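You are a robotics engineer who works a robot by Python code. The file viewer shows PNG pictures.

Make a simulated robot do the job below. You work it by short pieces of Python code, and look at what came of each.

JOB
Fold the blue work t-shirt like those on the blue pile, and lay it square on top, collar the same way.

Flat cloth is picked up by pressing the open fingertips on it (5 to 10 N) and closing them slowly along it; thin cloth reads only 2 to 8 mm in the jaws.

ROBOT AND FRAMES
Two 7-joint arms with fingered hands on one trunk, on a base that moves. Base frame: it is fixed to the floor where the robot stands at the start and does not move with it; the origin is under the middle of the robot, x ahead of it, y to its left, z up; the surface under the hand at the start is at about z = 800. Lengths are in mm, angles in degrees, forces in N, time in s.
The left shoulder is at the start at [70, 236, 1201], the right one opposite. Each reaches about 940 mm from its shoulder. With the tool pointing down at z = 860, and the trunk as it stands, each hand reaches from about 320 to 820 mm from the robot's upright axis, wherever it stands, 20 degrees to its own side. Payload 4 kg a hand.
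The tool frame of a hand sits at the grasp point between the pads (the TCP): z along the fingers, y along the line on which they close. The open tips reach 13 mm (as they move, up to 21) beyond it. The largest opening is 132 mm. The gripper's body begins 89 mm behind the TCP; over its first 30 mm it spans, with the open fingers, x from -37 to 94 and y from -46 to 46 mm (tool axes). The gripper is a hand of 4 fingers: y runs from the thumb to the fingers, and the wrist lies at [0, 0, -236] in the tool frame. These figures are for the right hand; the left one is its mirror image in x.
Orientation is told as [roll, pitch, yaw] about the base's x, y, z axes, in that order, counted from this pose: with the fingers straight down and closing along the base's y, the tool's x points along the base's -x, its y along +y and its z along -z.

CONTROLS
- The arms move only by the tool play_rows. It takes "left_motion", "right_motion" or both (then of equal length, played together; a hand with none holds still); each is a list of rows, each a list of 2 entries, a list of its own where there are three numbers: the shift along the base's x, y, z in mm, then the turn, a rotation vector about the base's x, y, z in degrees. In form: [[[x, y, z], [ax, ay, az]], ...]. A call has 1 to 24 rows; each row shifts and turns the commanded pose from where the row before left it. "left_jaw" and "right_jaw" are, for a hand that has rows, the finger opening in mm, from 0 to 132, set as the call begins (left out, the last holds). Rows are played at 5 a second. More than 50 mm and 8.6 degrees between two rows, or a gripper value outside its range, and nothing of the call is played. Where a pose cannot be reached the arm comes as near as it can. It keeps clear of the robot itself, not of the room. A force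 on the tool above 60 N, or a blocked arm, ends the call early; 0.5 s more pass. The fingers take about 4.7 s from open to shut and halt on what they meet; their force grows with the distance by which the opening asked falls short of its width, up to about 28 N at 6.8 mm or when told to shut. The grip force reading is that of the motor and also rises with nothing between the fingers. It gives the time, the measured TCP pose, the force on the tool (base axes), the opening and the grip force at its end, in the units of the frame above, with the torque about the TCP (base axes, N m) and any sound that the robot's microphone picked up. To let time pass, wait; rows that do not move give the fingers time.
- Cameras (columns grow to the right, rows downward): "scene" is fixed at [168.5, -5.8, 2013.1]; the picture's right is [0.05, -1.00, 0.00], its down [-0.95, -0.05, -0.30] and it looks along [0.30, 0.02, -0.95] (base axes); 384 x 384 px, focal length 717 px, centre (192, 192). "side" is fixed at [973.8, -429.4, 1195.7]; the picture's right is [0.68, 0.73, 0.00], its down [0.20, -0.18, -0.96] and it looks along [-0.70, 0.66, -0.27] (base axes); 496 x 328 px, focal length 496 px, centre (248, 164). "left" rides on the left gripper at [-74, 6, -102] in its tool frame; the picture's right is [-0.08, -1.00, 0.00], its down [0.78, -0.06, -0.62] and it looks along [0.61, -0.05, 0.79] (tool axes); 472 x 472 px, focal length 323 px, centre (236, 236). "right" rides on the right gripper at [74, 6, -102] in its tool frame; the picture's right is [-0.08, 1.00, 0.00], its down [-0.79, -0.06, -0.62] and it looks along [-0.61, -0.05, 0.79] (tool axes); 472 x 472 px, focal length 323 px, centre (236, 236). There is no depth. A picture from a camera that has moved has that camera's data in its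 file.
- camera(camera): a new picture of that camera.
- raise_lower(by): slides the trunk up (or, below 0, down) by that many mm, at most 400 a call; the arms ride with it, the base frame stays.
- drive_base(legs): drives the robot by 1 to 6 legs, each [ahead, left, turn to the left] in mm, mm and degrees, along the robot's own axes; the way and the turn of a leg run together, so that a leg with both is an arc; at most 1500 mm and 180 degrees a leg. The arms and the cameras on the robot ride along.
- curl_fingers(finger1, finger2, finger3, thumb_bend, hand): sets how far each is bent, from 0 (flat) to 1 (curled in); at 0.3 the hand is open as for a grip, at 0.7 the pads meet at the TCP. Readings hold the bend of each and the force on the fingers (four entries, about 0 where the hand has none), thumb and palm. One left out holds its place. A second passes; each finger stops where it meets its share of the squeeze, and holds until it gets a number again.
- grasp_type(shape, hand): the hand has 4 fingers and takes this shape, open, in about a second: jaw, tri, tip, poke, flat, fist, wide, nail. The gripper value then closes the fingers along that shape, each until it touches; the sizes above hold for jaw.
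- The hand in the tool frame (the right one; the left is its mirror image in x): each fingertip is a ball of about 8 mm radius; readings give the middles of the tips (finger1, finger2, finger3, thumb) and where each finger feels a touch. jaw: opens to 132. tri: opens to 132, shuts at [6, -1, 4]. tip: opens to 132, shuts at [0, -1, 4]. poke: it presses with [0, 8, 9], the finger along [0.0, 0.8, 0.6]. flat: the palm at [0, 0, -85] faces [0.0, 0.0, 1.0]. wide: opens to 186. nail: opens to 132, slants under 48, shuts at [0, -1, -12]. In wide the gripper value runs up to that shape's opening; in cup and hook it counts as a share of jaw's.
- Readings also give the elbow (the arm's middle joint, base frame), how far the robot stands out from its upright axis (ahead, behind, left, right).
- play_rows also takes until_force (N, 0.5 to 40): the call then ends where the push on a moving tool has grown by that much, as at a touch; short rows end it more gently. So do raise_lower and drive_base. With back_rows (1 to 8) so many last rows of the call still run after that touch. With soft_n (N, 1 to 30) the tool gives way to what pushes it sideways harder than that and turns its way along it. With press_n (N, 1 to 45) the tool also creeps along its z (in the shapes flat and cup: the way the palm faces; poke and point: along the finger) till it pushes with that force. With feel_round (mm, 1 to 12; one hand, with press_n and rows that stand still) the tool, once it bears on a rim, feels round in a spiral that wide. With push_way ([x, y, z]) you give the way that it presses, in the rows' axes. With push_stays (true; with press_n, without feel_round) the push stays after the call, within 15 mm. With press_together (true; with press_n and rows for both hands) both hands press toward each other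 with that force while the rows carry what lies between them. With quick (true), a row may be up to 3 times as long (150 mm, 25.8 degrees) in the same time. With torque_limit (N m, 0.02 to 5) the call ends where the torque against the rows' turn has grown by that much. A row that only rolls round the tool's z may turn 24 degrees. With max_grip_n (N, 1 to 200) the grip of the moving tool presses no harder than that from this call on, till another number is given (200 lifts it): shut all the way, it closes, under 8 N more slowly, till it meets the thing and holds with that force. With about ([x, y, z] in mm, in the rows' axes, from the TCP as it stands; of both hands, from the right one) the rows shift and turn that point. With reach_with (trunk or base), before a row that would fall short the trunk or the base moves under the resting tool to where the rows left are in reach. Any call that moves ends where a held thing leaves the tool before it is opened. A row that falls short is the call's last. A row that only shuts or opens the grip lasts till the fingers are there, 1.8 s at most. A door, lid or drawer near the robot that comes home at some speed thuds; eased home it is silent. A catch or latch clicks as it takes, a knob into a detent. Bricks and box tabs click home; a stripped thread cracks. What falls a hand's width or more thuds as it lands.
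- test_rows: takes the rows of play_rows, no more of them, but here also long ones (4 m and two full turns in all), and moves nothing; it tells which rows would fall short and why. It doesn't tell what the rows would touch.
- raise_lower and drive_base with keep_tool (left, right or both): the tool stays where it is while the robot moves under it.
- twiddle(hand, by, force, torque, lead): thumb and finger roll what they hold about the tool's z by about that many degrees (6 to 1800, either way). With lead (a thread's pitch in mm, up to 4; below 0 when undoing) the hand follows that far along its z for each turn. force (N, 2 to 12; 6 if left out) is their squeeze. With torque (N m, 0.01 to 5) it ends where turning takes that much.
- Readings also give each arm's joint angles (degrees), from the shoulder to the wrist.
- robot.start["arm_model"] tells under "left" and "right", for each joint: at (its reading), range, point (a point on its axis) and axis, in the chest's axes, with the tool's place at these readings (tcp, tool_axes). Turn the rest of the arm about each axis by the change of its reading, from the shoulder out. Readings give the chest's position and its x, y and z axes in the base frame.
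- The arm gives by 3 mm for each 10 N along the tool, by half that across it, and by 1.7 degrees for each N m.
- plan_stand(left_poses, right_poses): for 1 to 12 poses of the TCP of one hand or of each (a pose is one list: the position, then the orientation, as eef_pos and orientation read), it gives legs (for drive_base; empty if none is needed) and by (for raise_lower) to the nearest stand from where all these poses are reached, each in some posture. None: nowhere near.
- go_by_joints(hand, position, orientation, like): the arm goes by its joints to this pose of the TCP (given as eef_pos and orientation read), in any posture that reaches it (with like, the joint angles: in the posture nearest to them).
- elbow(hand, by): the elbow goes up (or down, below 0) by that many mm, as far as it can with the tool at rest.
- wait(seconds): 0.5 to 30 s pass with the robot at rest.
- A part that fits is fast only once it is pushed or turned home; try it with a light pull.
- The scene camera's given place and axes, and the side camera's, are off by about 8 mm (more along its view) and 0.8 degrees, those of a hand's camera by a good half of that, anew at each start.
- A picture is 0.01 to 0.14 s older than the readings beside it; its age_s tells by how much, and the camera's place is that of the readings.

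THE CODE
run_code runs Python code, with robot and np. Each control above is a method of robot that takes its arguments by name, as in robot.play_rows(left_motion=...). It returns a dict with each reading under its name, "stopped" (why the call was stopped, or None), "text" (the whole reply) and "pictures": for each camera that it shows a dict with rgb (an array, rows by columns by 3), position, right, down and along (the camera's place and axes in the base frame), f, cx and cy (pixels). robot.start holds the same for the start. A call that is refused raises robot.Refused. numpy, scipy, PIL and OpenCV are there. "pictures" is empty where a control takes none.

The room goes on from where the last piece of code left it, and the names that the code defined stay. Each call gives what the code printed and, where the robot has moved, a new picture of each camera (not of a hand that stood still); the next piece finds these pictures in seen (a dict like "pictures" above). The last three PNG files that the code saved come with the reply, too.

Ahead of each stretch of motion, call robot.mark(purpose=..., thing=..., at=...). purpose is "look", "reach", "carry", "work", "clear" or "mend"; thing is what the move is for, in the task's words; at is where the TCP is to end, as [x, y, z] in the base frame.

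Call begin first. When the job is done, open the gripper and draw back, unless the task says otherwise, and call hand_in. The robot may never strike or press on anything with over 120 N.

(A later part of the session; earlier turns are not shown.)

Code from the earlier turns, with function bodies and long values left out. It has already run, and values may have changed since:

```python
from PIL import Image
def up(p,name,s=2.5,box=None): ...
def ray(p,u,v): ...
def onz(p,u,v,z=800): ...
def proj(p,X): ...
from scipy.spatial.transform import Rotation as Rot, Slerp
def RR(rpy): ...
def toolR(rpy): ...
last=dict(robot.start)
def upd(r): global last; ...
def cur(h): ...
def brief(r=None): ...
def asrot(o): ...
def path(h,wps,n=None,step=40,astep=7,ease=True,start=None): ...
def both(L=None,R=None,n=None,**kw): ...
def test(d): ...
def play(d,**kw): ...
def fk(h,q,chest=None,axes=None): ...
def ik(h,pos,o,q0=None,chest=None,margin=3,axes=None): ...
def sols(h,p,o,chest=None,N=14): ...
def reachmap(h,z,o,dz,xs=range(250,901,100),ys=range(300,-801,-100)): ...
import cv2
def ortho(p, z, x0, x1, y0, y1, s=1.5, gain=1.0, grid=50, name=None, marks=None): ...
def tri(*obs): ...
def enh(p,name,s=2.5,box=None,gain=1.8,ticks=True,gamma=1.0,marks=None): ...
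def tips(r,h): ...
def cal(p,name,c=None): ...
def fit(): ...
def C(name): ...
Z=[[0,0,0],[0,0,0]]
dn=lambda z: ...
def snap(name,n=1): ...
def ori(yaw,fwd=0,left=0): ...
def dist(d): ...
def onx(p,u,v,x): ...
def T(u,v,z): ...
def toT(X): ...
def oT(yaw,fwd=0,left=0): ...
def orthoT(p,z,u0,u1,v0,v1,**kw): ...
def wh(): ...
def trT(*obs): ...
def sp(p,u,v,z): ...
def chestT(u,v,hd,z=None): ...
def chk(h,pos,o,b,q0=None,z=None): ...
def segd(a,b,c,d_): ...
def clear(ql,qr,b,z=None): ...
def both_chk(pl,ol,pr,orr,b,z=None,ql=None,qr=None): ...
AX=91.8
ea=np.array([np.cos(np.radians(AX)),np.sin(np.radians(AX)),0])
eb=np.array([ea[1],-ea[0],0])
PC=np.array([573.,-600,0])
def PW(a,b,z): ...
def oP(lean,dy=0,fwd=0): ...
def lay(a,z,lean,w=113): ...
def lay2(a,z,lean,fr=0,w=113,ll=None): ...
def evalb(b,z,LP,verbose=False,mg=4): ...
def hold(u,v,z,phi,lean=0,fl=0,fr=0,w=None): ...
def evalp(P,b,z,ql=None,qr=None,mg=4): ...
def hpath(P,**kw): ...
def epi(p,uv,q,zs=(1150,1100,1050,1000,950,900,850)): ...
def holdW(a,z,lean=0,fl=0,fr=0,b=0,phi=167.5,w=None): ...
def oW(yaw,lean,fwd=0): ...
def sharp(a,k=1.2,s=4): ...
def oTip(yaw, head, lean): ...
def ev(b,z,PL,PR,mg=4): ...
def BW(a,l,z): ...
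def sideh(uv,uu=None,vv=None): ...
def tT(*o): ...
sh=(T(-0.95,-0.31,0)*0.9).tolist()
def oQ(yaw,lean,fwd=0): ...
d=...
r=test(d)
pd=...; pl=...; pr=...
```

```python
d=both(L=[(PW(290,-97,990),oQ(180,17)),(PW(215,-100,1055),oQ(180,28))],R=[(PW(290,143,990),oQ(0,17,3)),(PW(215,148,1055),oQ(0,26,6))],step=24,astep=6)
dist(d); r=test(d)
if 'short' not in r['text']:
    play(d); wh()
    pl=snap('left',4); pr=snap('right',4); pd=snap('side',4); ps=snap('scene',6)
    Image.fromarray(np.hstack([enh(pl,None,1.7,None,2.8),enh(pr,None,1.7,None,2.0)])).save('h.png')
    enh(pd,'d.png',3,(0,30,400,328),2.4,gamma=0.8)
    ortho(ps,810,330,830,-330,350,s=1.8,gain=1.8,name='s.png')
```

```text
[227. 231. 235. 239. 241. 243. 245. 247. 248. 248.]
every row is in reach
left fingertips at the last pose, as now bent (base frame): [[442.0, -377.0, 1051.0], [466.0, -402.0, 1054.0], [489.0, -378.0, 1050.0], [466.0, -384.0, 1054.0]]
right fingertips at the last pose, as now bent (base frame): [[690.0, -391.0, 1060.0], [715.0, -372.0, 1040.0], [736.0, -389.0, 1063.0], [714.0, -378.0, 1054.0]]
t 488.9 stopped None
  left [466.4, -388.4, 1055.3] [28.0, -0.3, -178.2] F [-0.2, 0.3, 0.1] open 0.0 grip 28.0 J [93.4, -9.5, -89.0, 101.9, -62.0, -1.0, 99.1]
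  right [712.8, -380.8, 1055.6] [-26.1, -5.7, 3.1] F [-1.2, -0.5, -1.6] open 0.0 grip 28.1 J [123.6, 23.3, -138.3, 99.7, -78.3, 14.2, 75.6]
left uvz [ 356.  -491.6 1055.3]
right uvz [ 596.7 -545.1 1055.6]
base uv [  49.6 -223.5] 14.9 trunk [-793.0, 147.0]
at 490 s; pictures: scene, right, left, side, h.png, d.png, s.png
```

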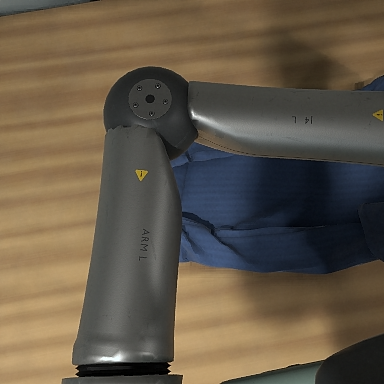

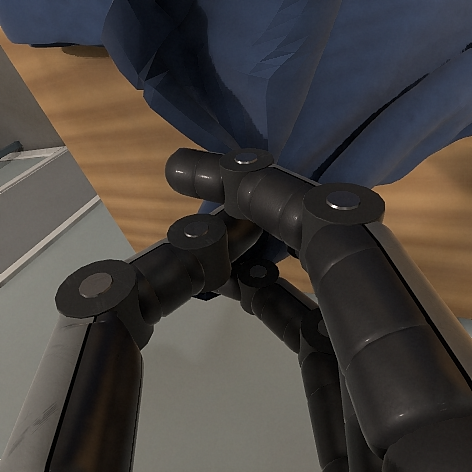

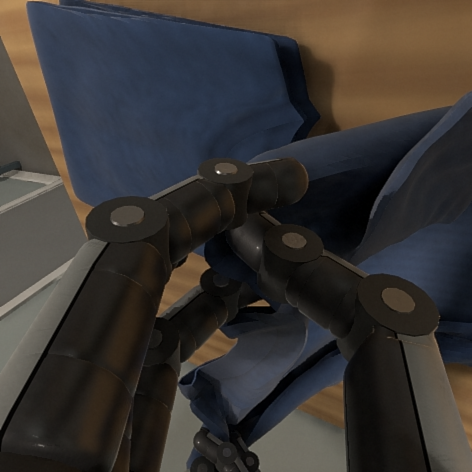

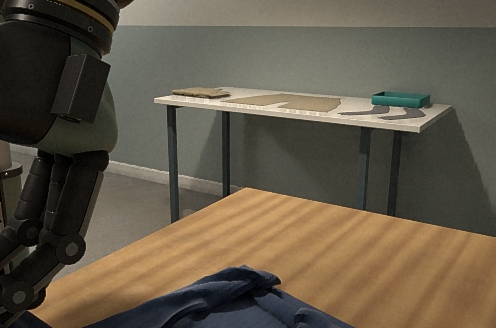

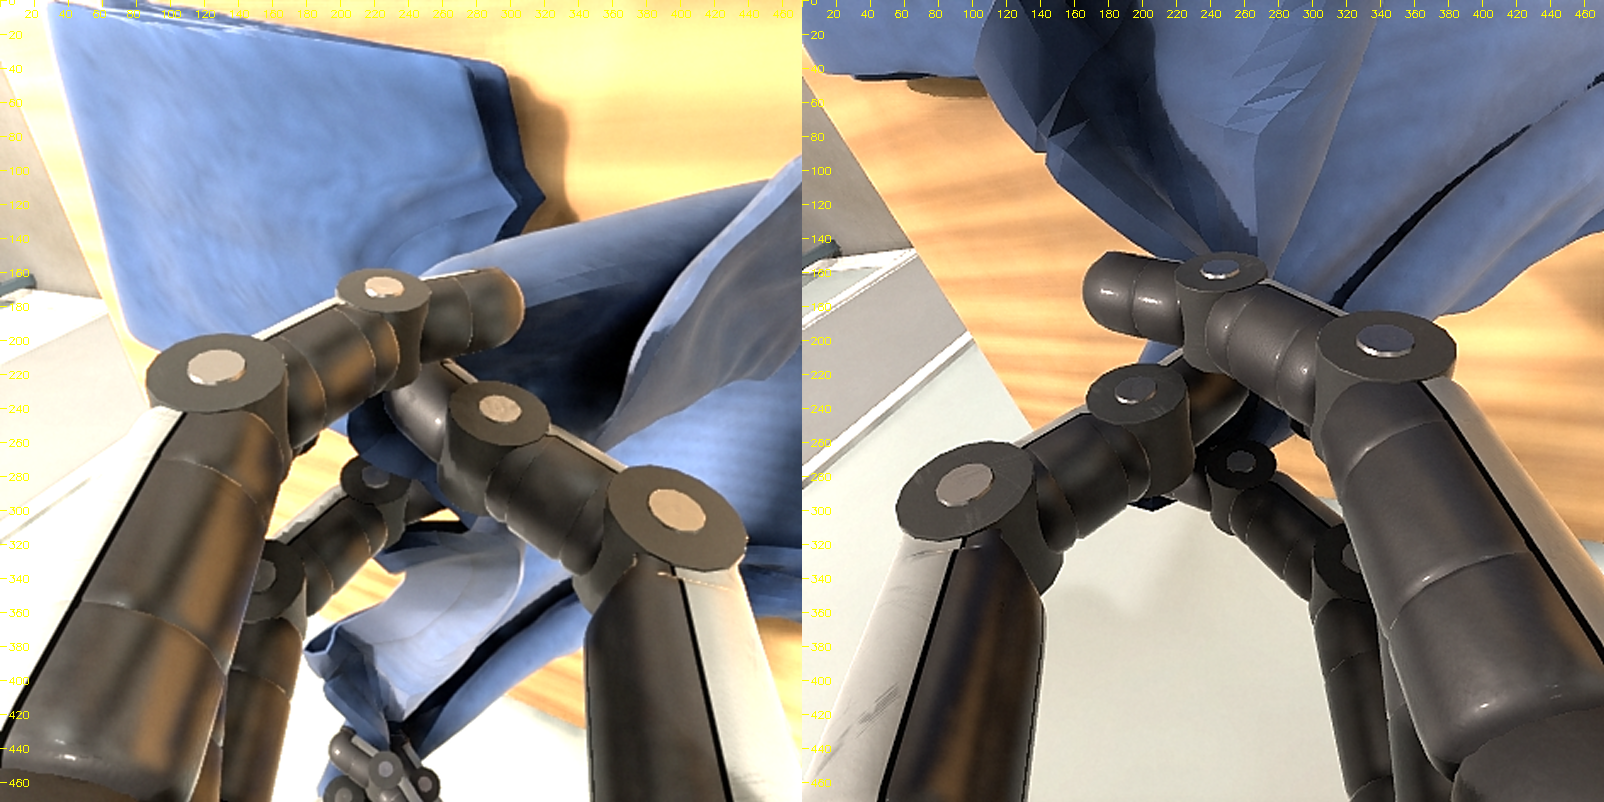

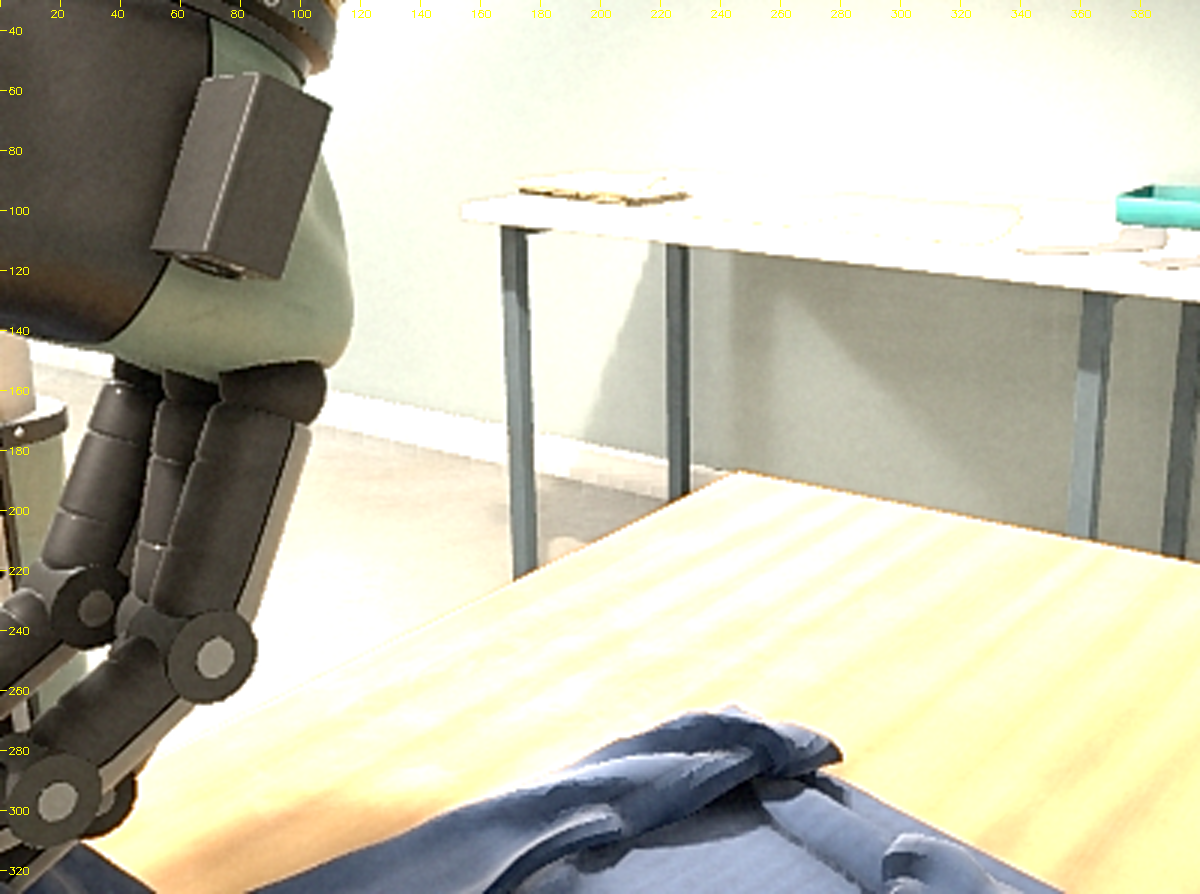

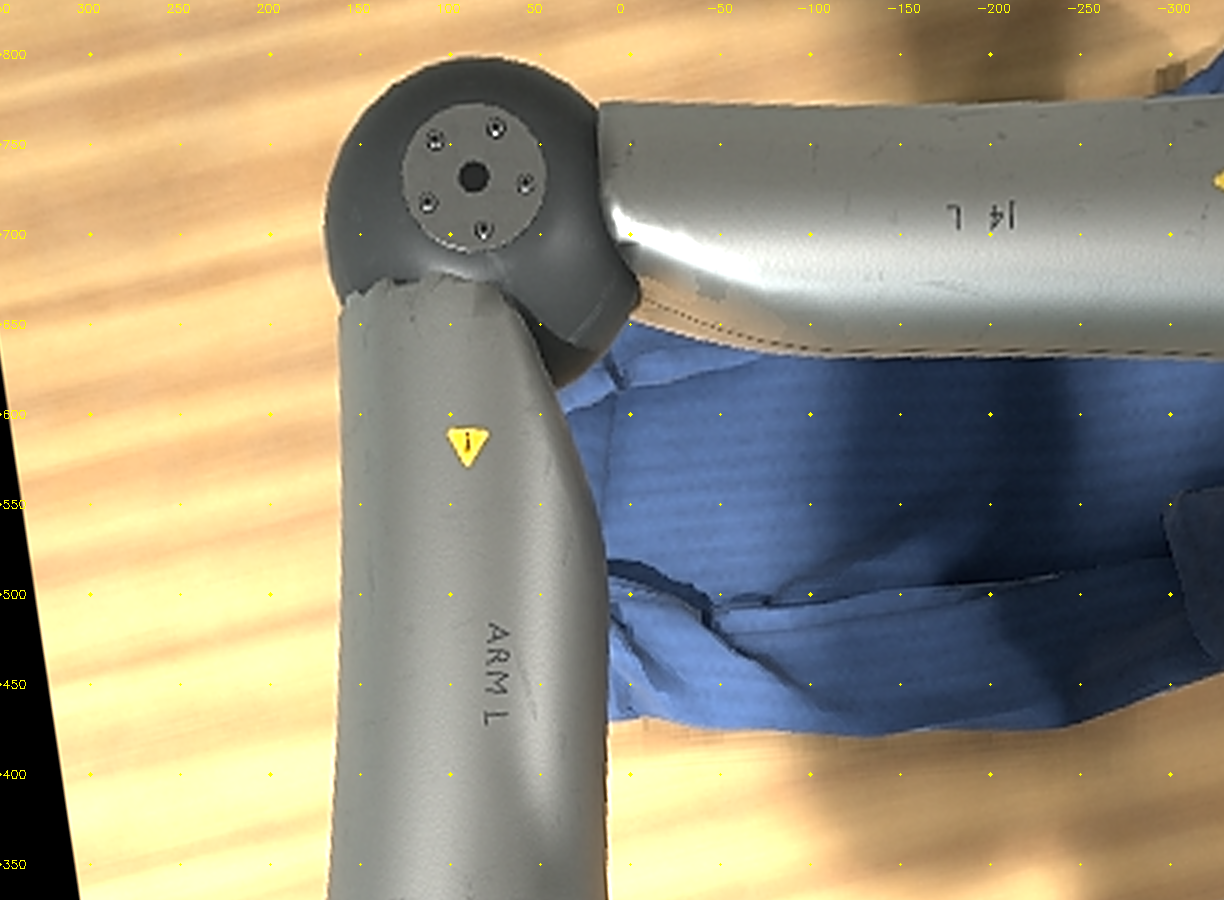

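```python
def AB(X): X=np.asarray(X,float)-PC; return np.array([X@ea,X@eb,X[2]]).round(0)
r=upd(robot.drive_base(legs=[[-73,-312,0]])); brief(r); wh()
print(AB(cur('left')[0]),AB(cur('right')[0]))
pl=snap('left',4); pr=snap('right',4); ps=snap('scene',8)
Image.fromarray(np.hstack([enh(pl,None,1.7,None,2.8),enh(pr,None,1.7,None,2.0)])).save('h.png')
ortho(ps,810,330,830,-340,0,s=2,gain=1.8,name='s.png')
```

```text
t 492.5 stopped None
  left [474.5, -711.8, 1055.2] [28.0, -0.2, -178.3] F [-0.5, 0.7, 0.1] open 0.0 grip 28.3 J [93.4, -9.5, -89.0, 102.0, -62.0, -1.1, 99.2]
  right [721.6, -704.5, 1055.4] [-26.1, -5.7, 3.0] F [-1.0, -0.3, -1.2] open 0.0 grip 27.9 J [123.5, 23.2, -138.3, 99.5, -78.3, 14.2, 75.5]
left uvz [ 284.  -806.9 1055.2]
right uvz [ 525.2 -860.9 1055.4]
base uv [ -17.5 -539.2] 14.3 trunk [-793.0, 147.0]
[-109. -102. 1055.] [-109.  145. 1055.]
at 493 s; pictures: scene, right, left, side, h.png, s.png
```

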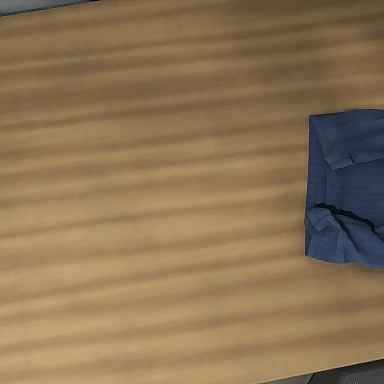

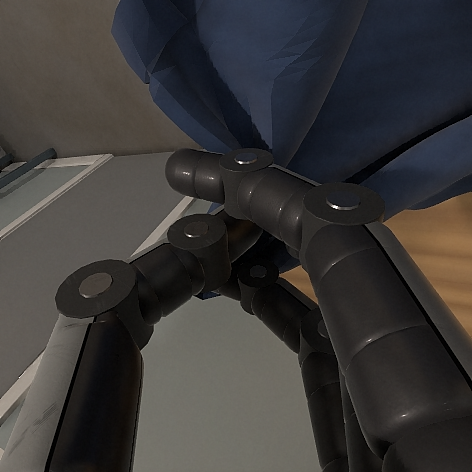

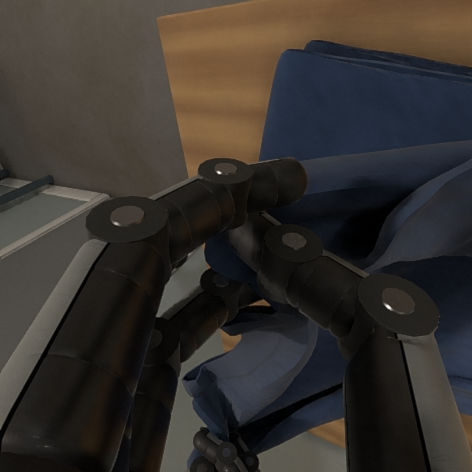

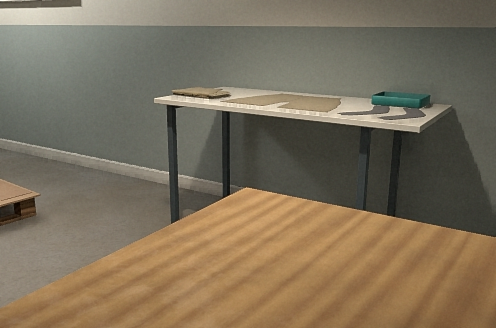

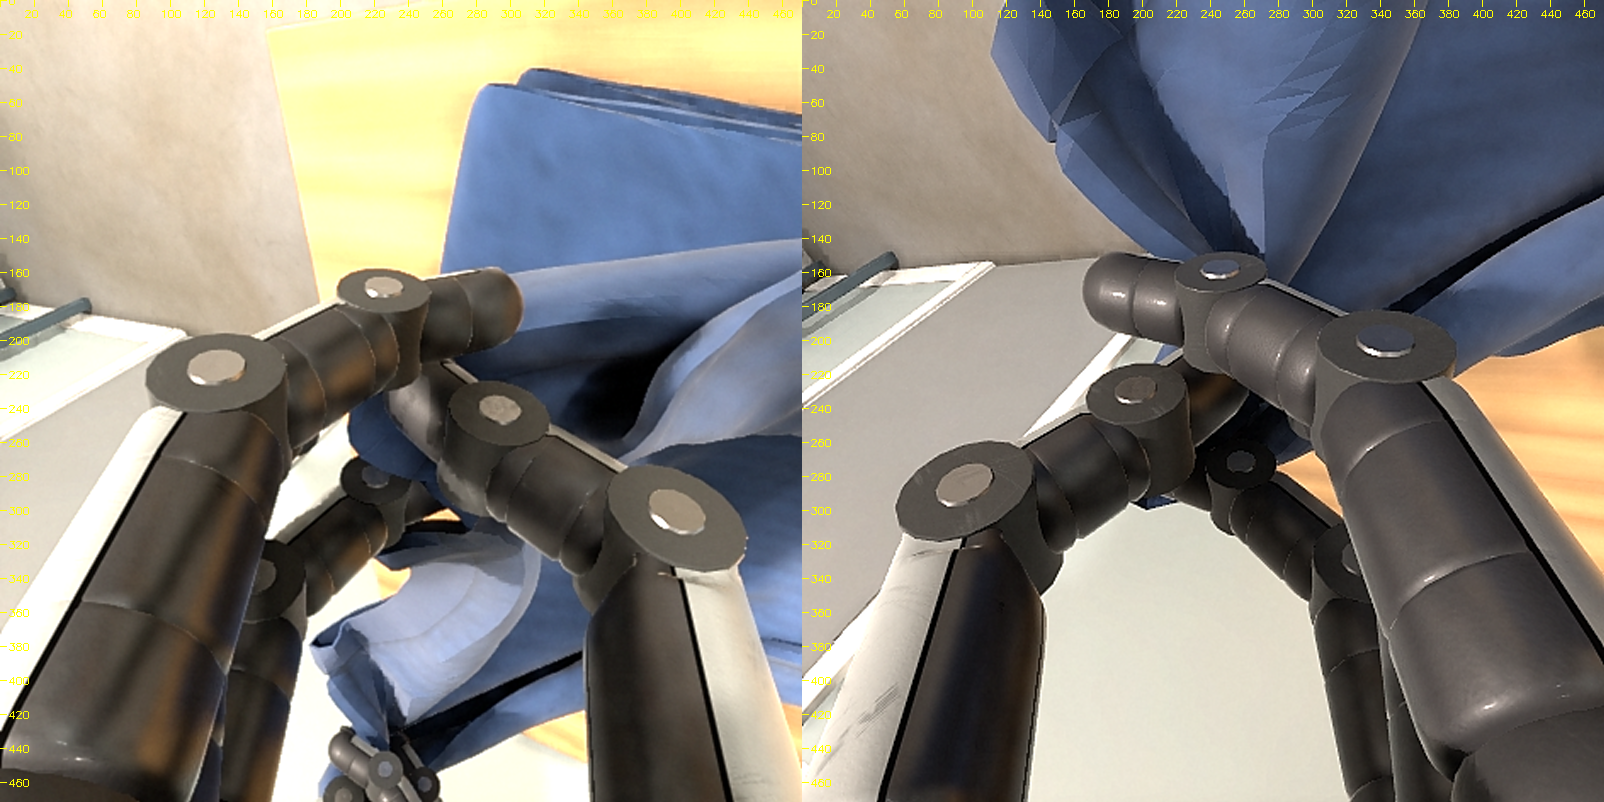

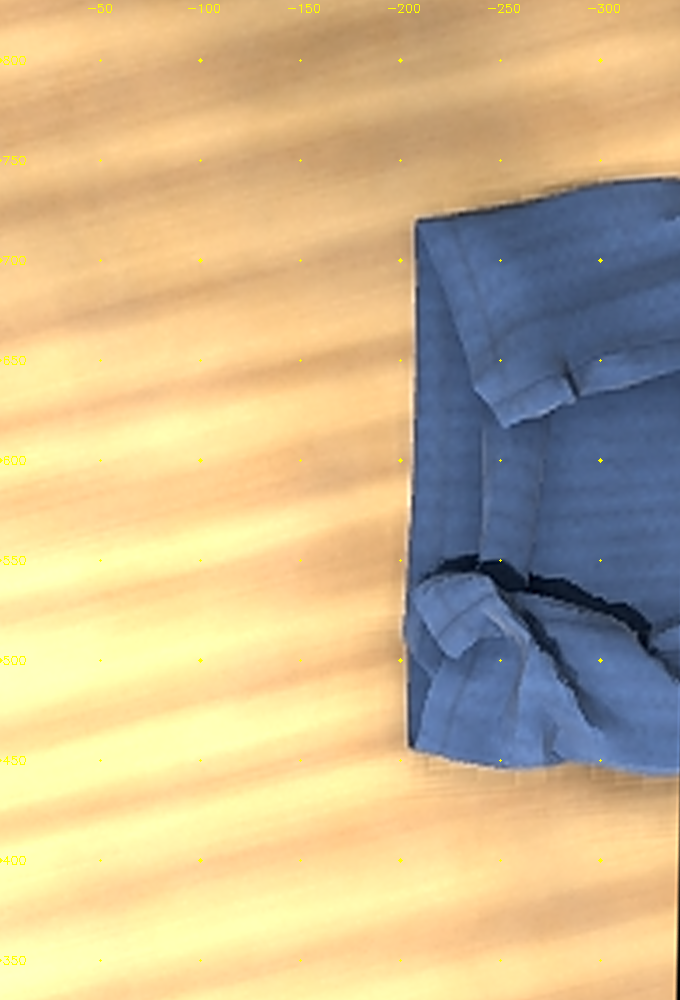

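```python
def leg(da,db):
    h=np.radians(last['robot x, y, heading'][2]); v=ea*da+eb*db
    return [float(v[0]*np.cos(h)+v[1]*np.sin(h)),float(-v[0]*np.sin(h)+v[1]*np.cos(h)),0]
legs=[leg(-100,-50),leg(-186,0)]; print(legs)
r=upd(robot.drive_base(legs=legs)); brief(r); wh(); print(r['text'][:400])
print(AB(cur('left')[0]),AB(cur('right')[0]))
pl=snap('left',4); pr=snap('right',4)
Image.fromarray(np.hstack([enh(pl,None,1.7,None,2.8),enh(pr,None,1.7,None,2.0)])).save('h.png')
```

```text
[[-70.45876174980697, -86.80762001508819, 0], [-40.257768192487134, -181.59105732430757, 0]]
t 495.6 stopped None
  left [434.6, -1000.9, 1055.1] [28.0, -0.2, -178.3] F [-0.7, 0.4, 0.6] open 0.0 grip 28.0 J [93.4, -9.5, -89.0, 102.1, -62.0, -1.1, 99.2]
  right [681.9, -993.8, 1055.1] [-26.0, -5.7, 3.0] F [-1.2, 0.2, -1.5] open 0.0 grip 27.4 J [123.5, 23.2, -138.3, 99.5, -78.3, 14.2, 75.5]
left uvz [  173.9 -1077.2  1055.1]
right uvz [  415.3 -1131.4  1055.1]
base uv [-132.5 -806.7] 14.8 trunk [-793.0, 147.0]
t: 495.6
left_eef_pos: [434.6, -1000.9, 1055.1]
left_orientation: [28.0, -0.2, -178.3]
left_contact_force: [-0.7, 0.4, 0.6]
left_moment: [0.03, -0.09, 0.04]
left_opening: 0.0
left_finger_force: 28.0
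left_shape: jaw
left_bend: [0.79, 0.66, 0.79, 0.71]
left_finger forces: [0.0, 0.0, 0.0, 0.1, 0.1, 0.1]
left_fingertips: [[-23.2, -11.5, -2.0], [-0.5, 13.0, 8.1], [22.9, -13.2, -1.3], [0.3, -2.5, -1.8]]
[-396. -151. 1055.] [-397.   96. 1055.]
at 496 s; pictures: scene, right, left, side, h.png
```

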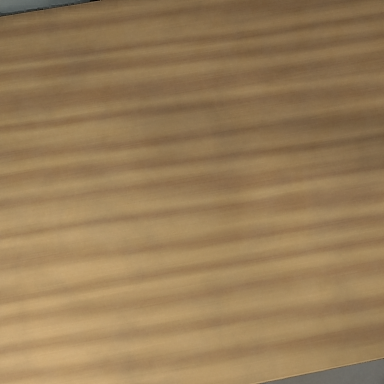

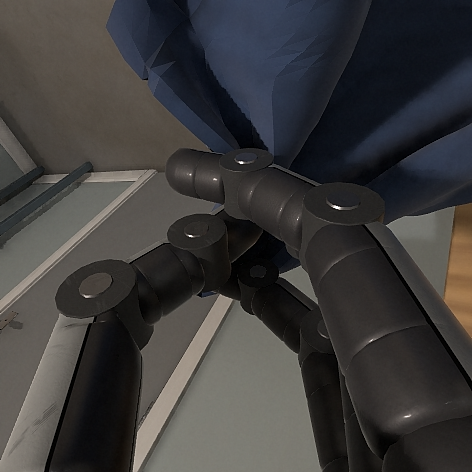

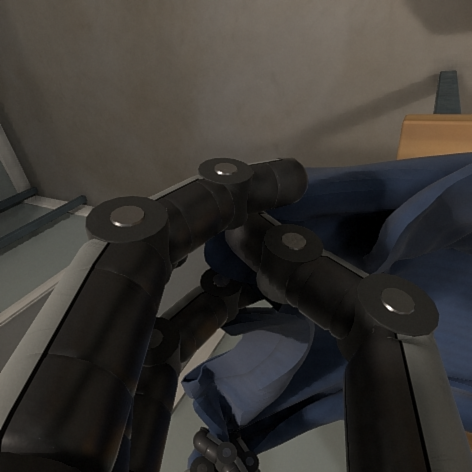

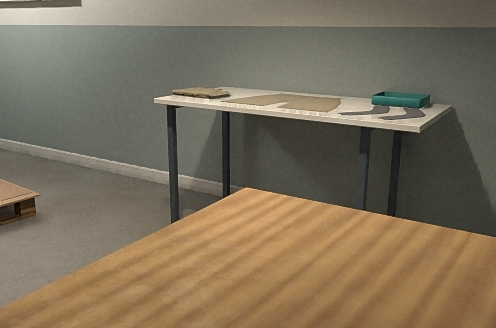

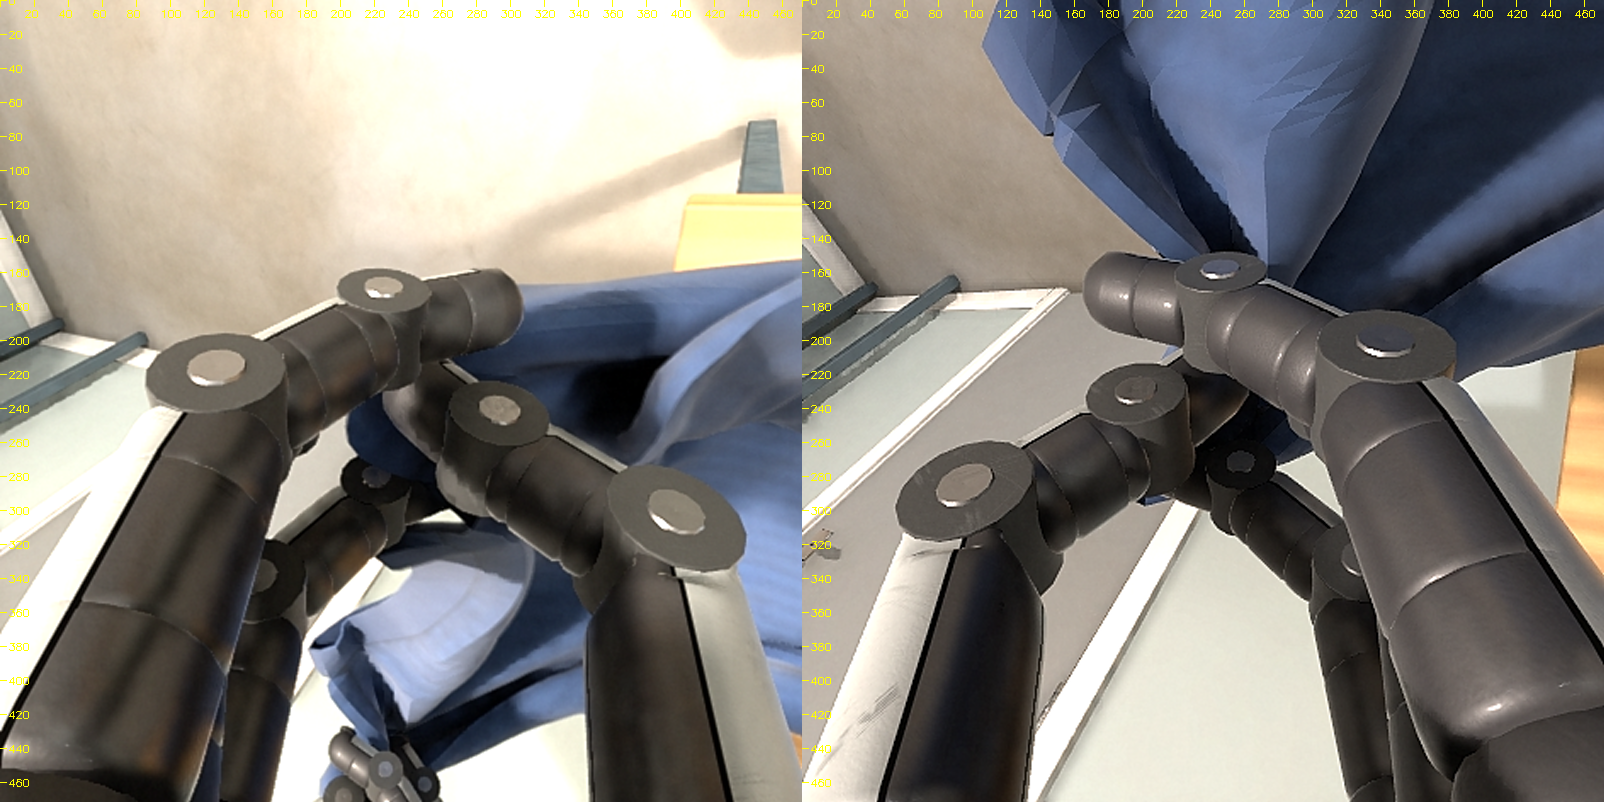

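```python
robot.mark(purpose="work", thing="blue work t-shirt (fold the top half over on the pile)", at=PW(120,120,872).round().tolist())
r=upd(robot.drive_base(legs=[leg(246,26)])); brief(r); wh()
print(AB(cur('left')[0]),AB(cur('right')[0]))
pl=snap('left',4); pr=snap('right',4)
Image.fromarray(np.hstack([enh(pl,None,1.7,None,2.8),enh(pr,None,1.7,None,2.0)])).save('h.png')
```

```text
t 498.7 stopped None
  left [454.7, -756.3, 1055.3] [28.1, -0.3, -178.3] F [-0.3, 0.3, 0.7] open 0.0 grip 28.2 J [93.3, -9.6, -89.0, 101.9, -62.0, -1.1, 99.2]
  right [701.8, -748.9, 1055.1] [-26.2, -5.7, 3.0] F [-1.2, -0.3, -1.1] open 0.0 grip 27.7 J [123.5, 23.3, -138.3, 99.5, -78.3, 14.1, 75.5]
left uvz [ 253.8 -845.2 1055.3]
right uvz [ 495.1 -899.  1055.1]
base uv [ -49.2 -578.2] 14.3 trunk [-793.0, 147.0]
[-153. -123. 1055.] [-153.  124. 1055.]
at 500 s; pictures: scene, right, left, side, h.png
```

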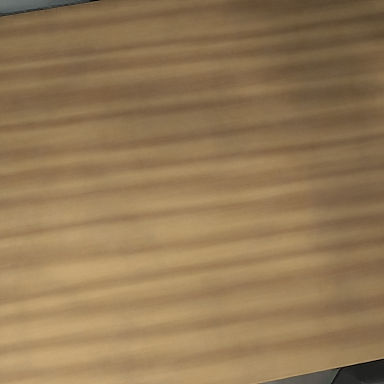

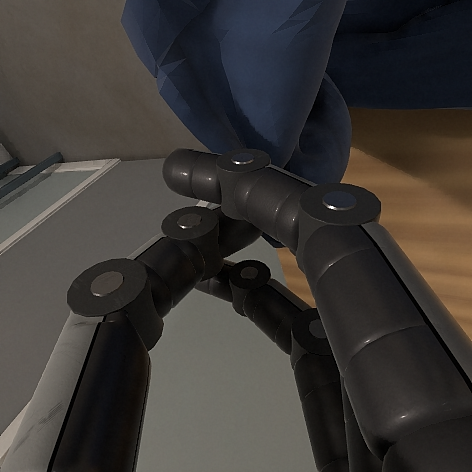

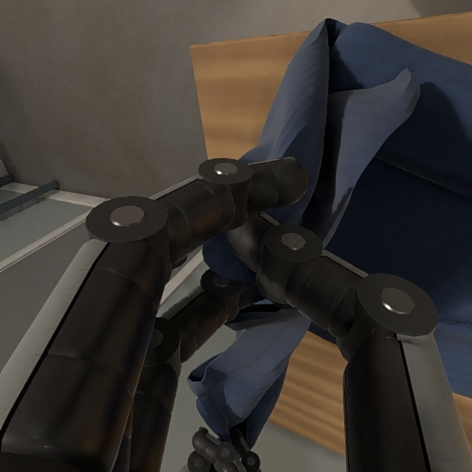

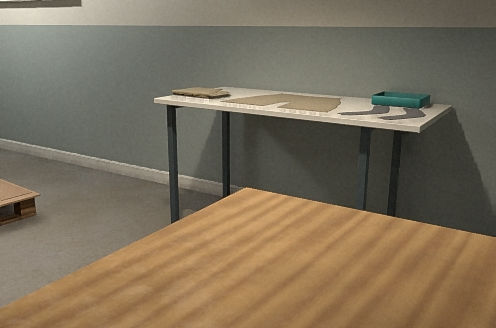

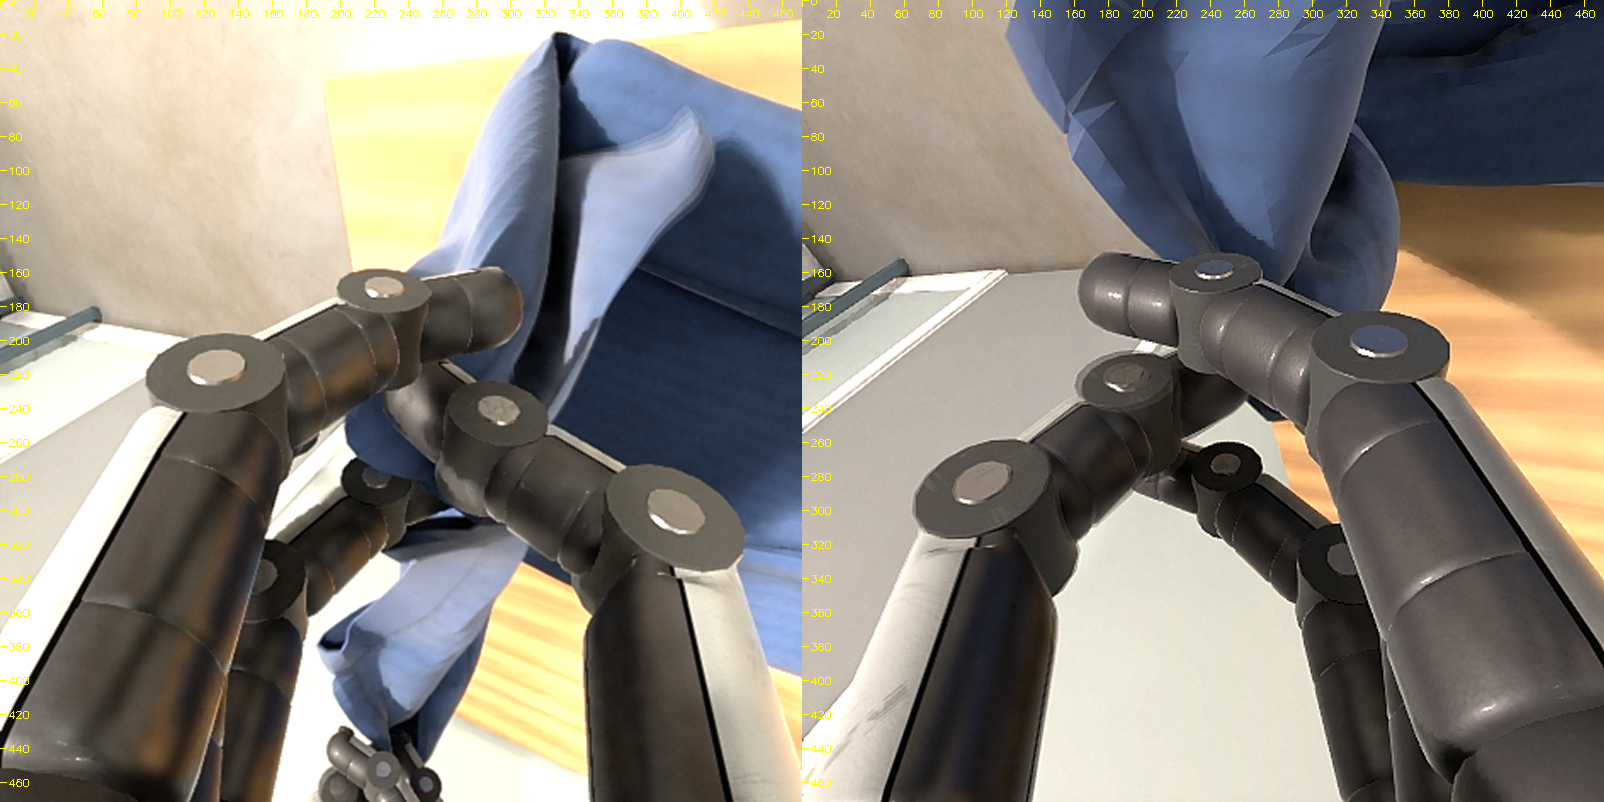

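```python
pl=robot.camera(camera='left')['pictures']['left']
pr=robot.camera(camera='right')['pictures']['right']
ps=robot.camera(camera='side')['pictures']['side']
from PIL import Image
def save(p,name,gain=2.0,s=2,gamma=0.8):
    a=np.clip((p['rgb'].astype(float)/255*gain),0,1)**gamma
    im=Image.fromarray((a*255).astype('uint8')).resize((a.shape[1]*s,a.shape[0]*s),Image.BICUBIC)
    im.save(name)
save(pl,'l.png',2.5); save(pr,'r.png',1.8); save(ps,'s.png',1.0)
import os; print(os.getcwd())
import inspect
```

```text
/workdir/runs/start0
at 500 s; pictures: l.png, r.png, s.png
```

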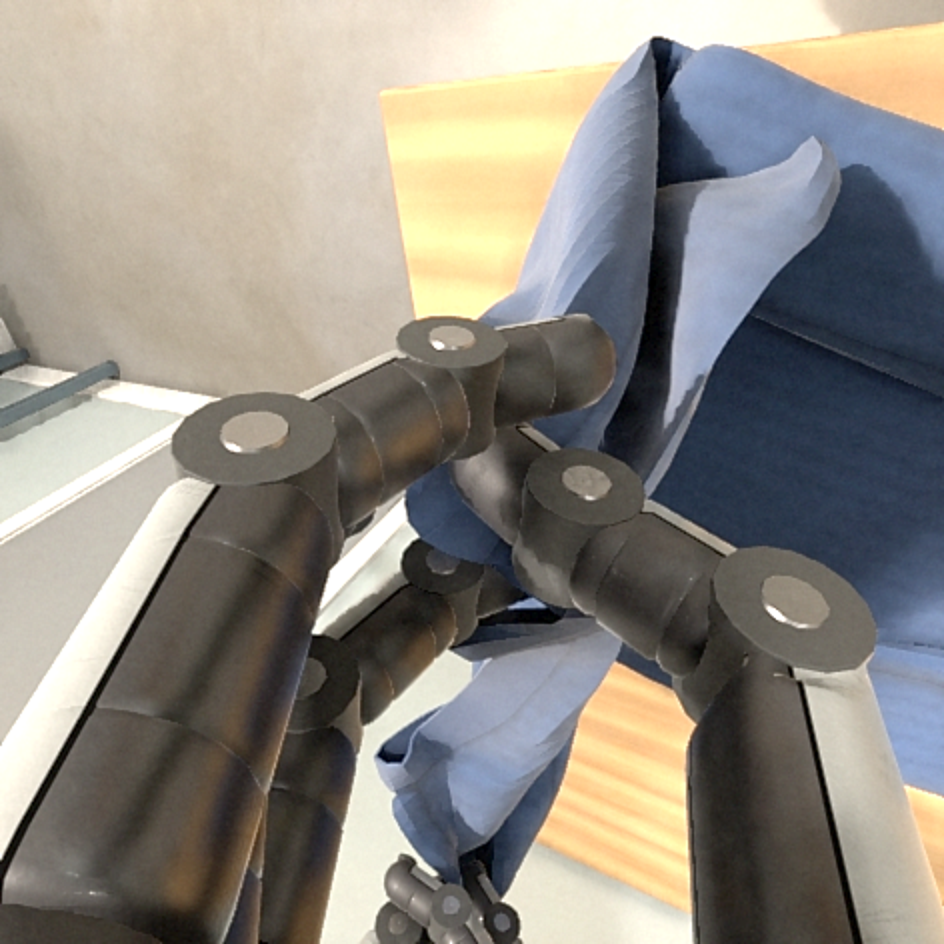

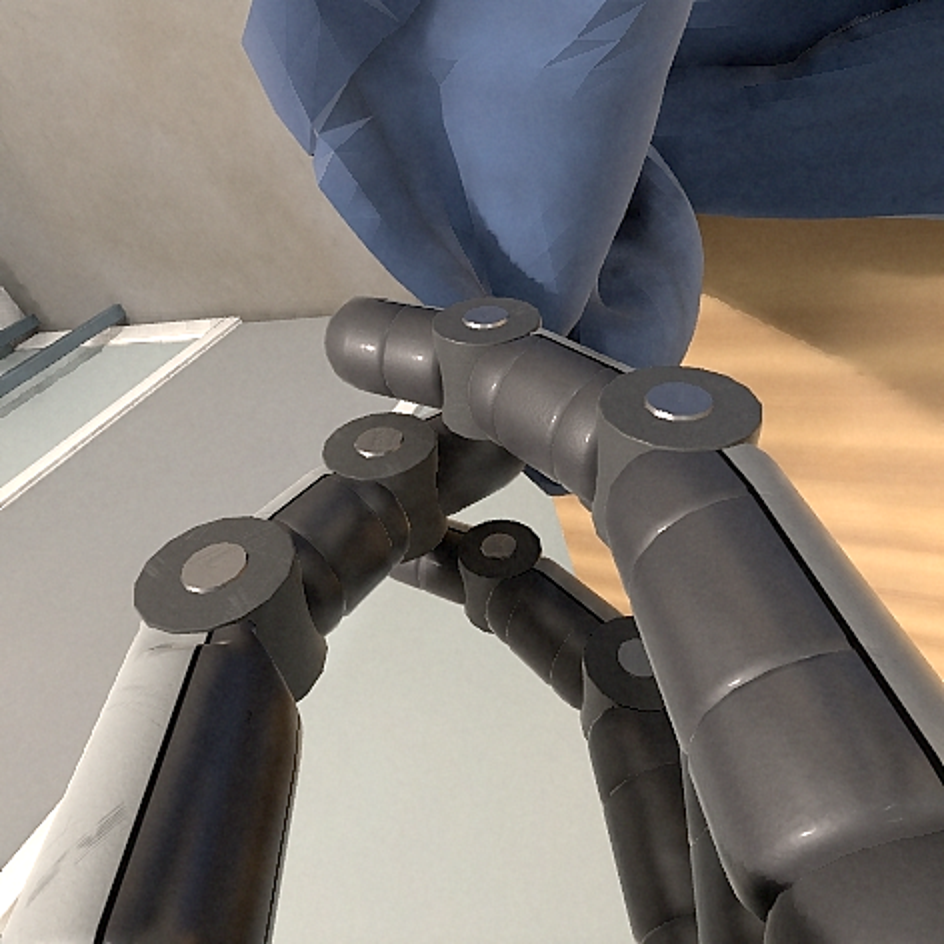

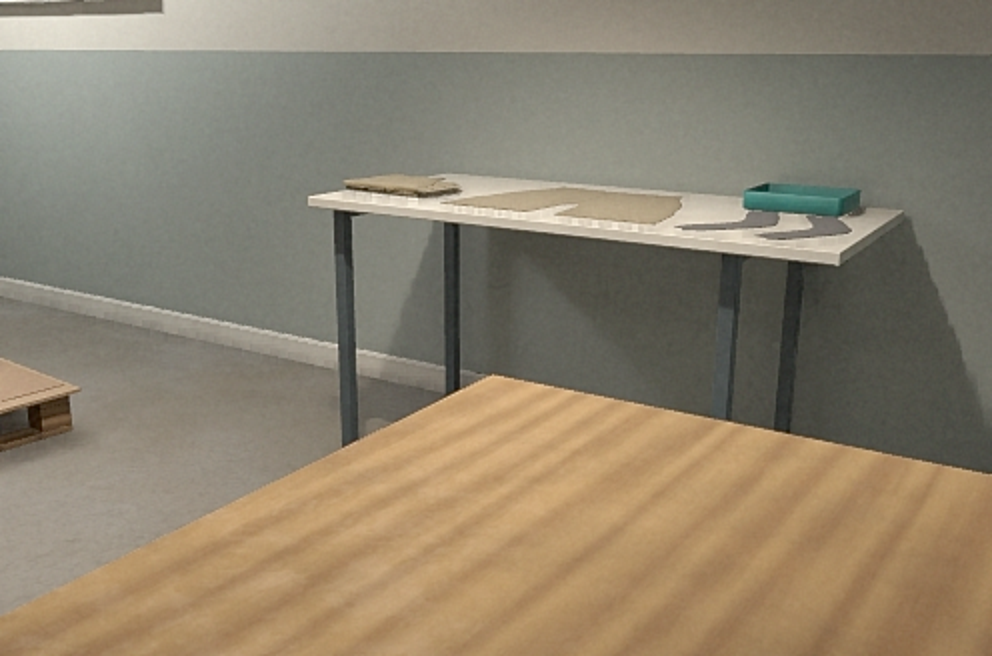

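```python
def orthoP(p,z,a0=-330,a1=300,b0=-280,b1=280,s=1.6,gain=2.0,name=None,gamma=0.8,marks=None):
    # up=+b, left=+a
    bs=np.arange(b1,b0,-1/s); as_=np.arange(a1,a0,-1/s)
    B,A=np.meshgrid(bs,as_,indexing='ij')
    W=PC[None,None,:]+A[...,None]*ea+B[...,None]*eb; W[...,2]=z
    uv=proj(p,W).astype(np.float32)
    uv[((W-p['position'])@p['along'])<=0]=-100
    im=cv2.remap(p['rgb'],uv[...,0]-0.5,uv[...,1]-0.5,cv2.INTER_CUBIC)
    im=(np.clip(im.astype(float)*gain/255,0,1)**gamma*255).astype(np.uint8).copy()
    f=lambda a,b:(int((a1-a)*s),int((b1-b)*s))
    for a in range(int(np.ceil(a0/50))*50,a1+1,50):
        cv2.putText(im,str(a),(f(a,0)[0]-14,12),0,0.4,(255,255,0),1)
        for b in range(int(np.ceil(b0/50))*50,b1+1,50): cv2.circle(im,f(a,b),1,(255,255,0),-1)
    for b in range(int(np.ceil(b0/50))*50,b1+1,50): cv2.putText(im,str(b),(2,f(0,b)[1]+4),0,0.4,(255,255,0),1)
    pts=[(-183,-137),(-183,137),(138,137),(175,70),(150,0),(175,-70),(138,-137)]
    cv2.polylines(im,[np.array([f(*q) for q in pts])],True,(255,0,0),1)
    for m in marks or []: cv2.drawMarker(im,f(m[0],m[1]),(0,255,0),cv2.MARKER_CROSS,12,1)
    if name: Image.fromarray(im).save(name)
    return im
print(PC,ea,eb)
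pl=snap('left',3); pr=snap('right',3)
orthoP(pl,856,gain=2.6,name='ol.png'); orthoP(pr,856,gain=2.0,name='or.png')
print(AB(pl['position']),AB(pr['position']))
```

```text
[ 573. -600.    0.] [-0.  1.  0.] [1. 0. 0.]
[-111. -196. 1147.] [-104.   41. 1134.]
at 500 s; pictures: ol.png, or.png
```

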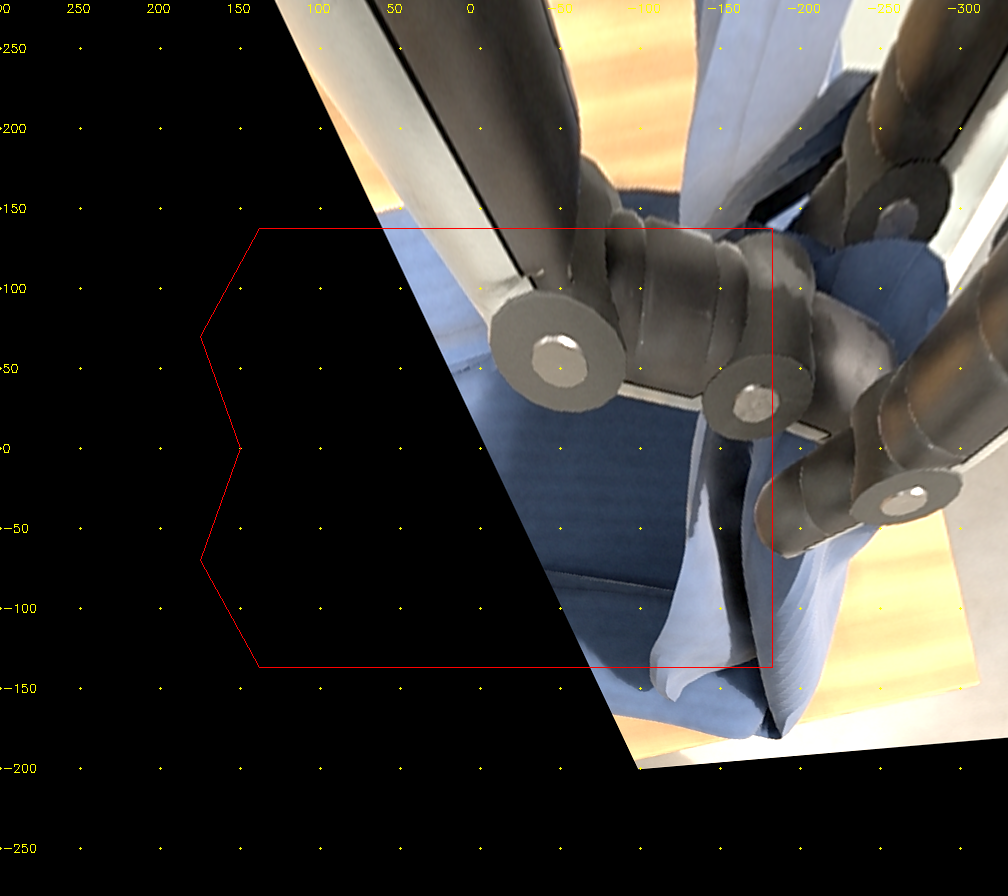

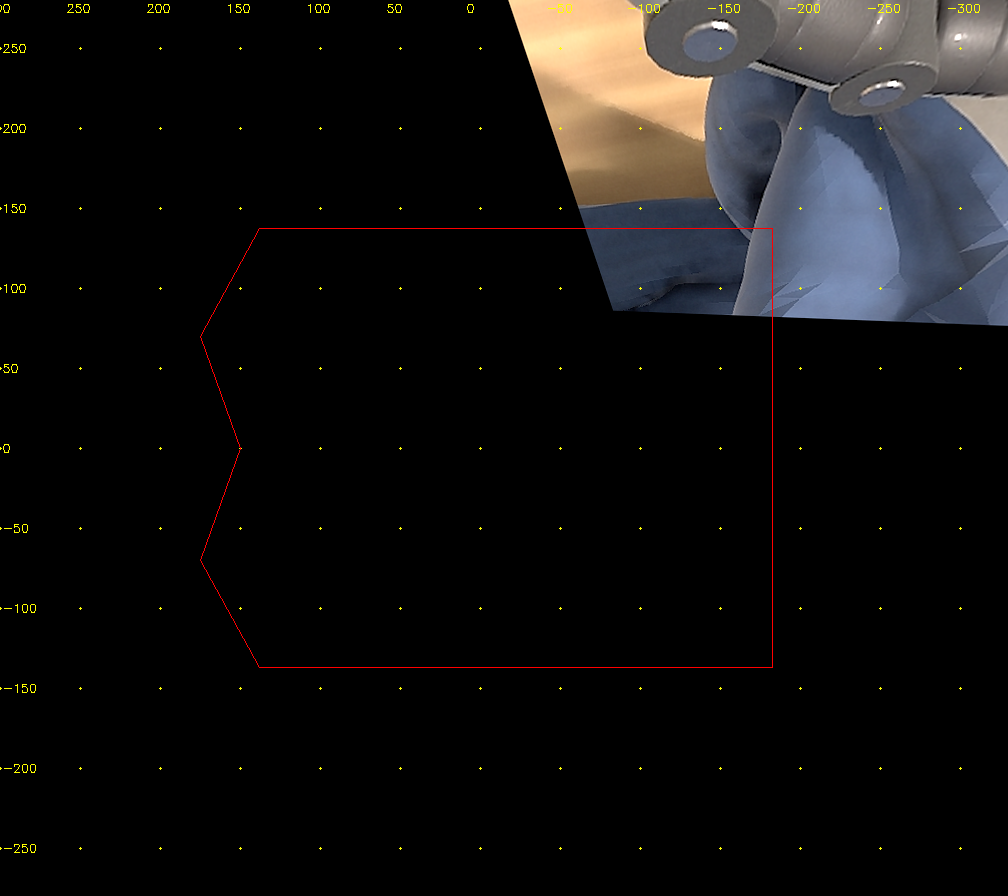

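```python
import time; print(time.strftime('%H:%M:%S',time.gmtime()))
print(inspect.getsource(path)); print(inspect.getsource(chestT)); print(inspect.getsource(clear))
WP=[(-70,1040,26,25,7),(10,990,24,22,8),(70,935,22,20,9),(105,895,20,18,10),(118,880,18,16,10)]
PL=[(PW(a,-121,z),oQ(180,l1)) for a,z,l1,l2,f in WP]
PR=[(PW(a,126,z),oQ(0,l2,f)) for a,z,l1,l2,f in WP]
for b,z in [((-49,-578),1314),((-49,-578),1380),((-49,-578),1440),((-10,-590),1380)]:
    print(b,z); ev(b,z,PL,PR)
d=both(L=PL,R=PR,step=20,astep=4)
r=test(d)
```

```text
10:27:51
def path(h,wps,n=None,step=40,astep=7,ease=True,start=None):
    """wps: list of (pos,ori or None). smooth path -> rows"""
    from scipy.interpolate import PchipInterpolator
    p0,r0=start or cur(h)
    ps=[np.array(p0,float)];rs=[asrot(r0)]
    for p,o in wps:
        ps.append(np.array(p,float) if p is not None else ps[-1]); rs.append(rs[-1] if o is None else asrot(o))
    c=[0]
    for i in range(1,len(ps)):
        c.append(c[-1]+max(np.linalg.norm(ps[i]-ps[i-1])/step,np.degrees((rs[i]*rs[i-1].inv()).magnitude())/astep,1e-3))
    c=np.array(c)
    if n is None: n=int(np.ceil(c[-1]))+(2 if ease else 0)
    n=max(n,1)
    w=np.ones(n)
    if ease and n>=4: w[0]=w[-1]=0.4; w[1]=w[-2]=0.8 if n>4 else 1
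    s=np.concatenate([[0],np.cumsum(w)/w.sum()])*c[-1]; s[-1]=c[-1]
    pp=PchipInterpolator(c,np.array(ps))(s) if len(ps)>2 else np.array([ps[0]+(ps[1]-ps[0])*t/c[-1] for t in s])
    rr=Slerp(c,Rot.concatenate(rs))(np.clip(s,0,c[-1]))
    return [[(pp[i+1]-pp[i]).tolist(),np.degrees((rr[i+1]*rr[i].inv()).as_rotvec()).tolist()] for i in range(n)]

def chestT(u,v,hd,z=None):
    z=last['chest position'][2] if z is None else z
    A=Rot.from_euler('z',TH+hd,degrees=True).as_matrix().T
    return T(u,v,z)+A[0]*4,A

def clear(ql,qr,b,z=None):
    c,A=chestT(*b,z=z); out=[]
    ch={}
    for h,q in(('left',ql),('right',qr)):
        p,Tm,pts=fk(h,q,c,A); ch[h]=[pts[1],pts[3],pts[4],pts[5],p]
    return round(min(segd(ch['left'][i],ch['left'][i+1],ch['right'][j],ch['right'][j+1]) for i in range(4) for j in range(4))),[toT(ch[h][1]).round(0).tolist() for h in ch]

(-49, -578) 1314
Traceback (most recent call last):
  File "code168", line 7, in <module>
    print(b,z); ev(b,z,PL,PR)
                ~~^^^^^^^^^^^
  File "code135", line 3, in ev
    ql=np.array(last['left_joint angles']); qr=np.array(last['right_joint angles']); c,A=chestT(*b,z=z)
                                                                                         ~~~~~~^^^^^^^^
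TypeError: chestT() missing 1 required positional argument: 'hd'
at 500 s; pictures: none, as the robot has not moved
```

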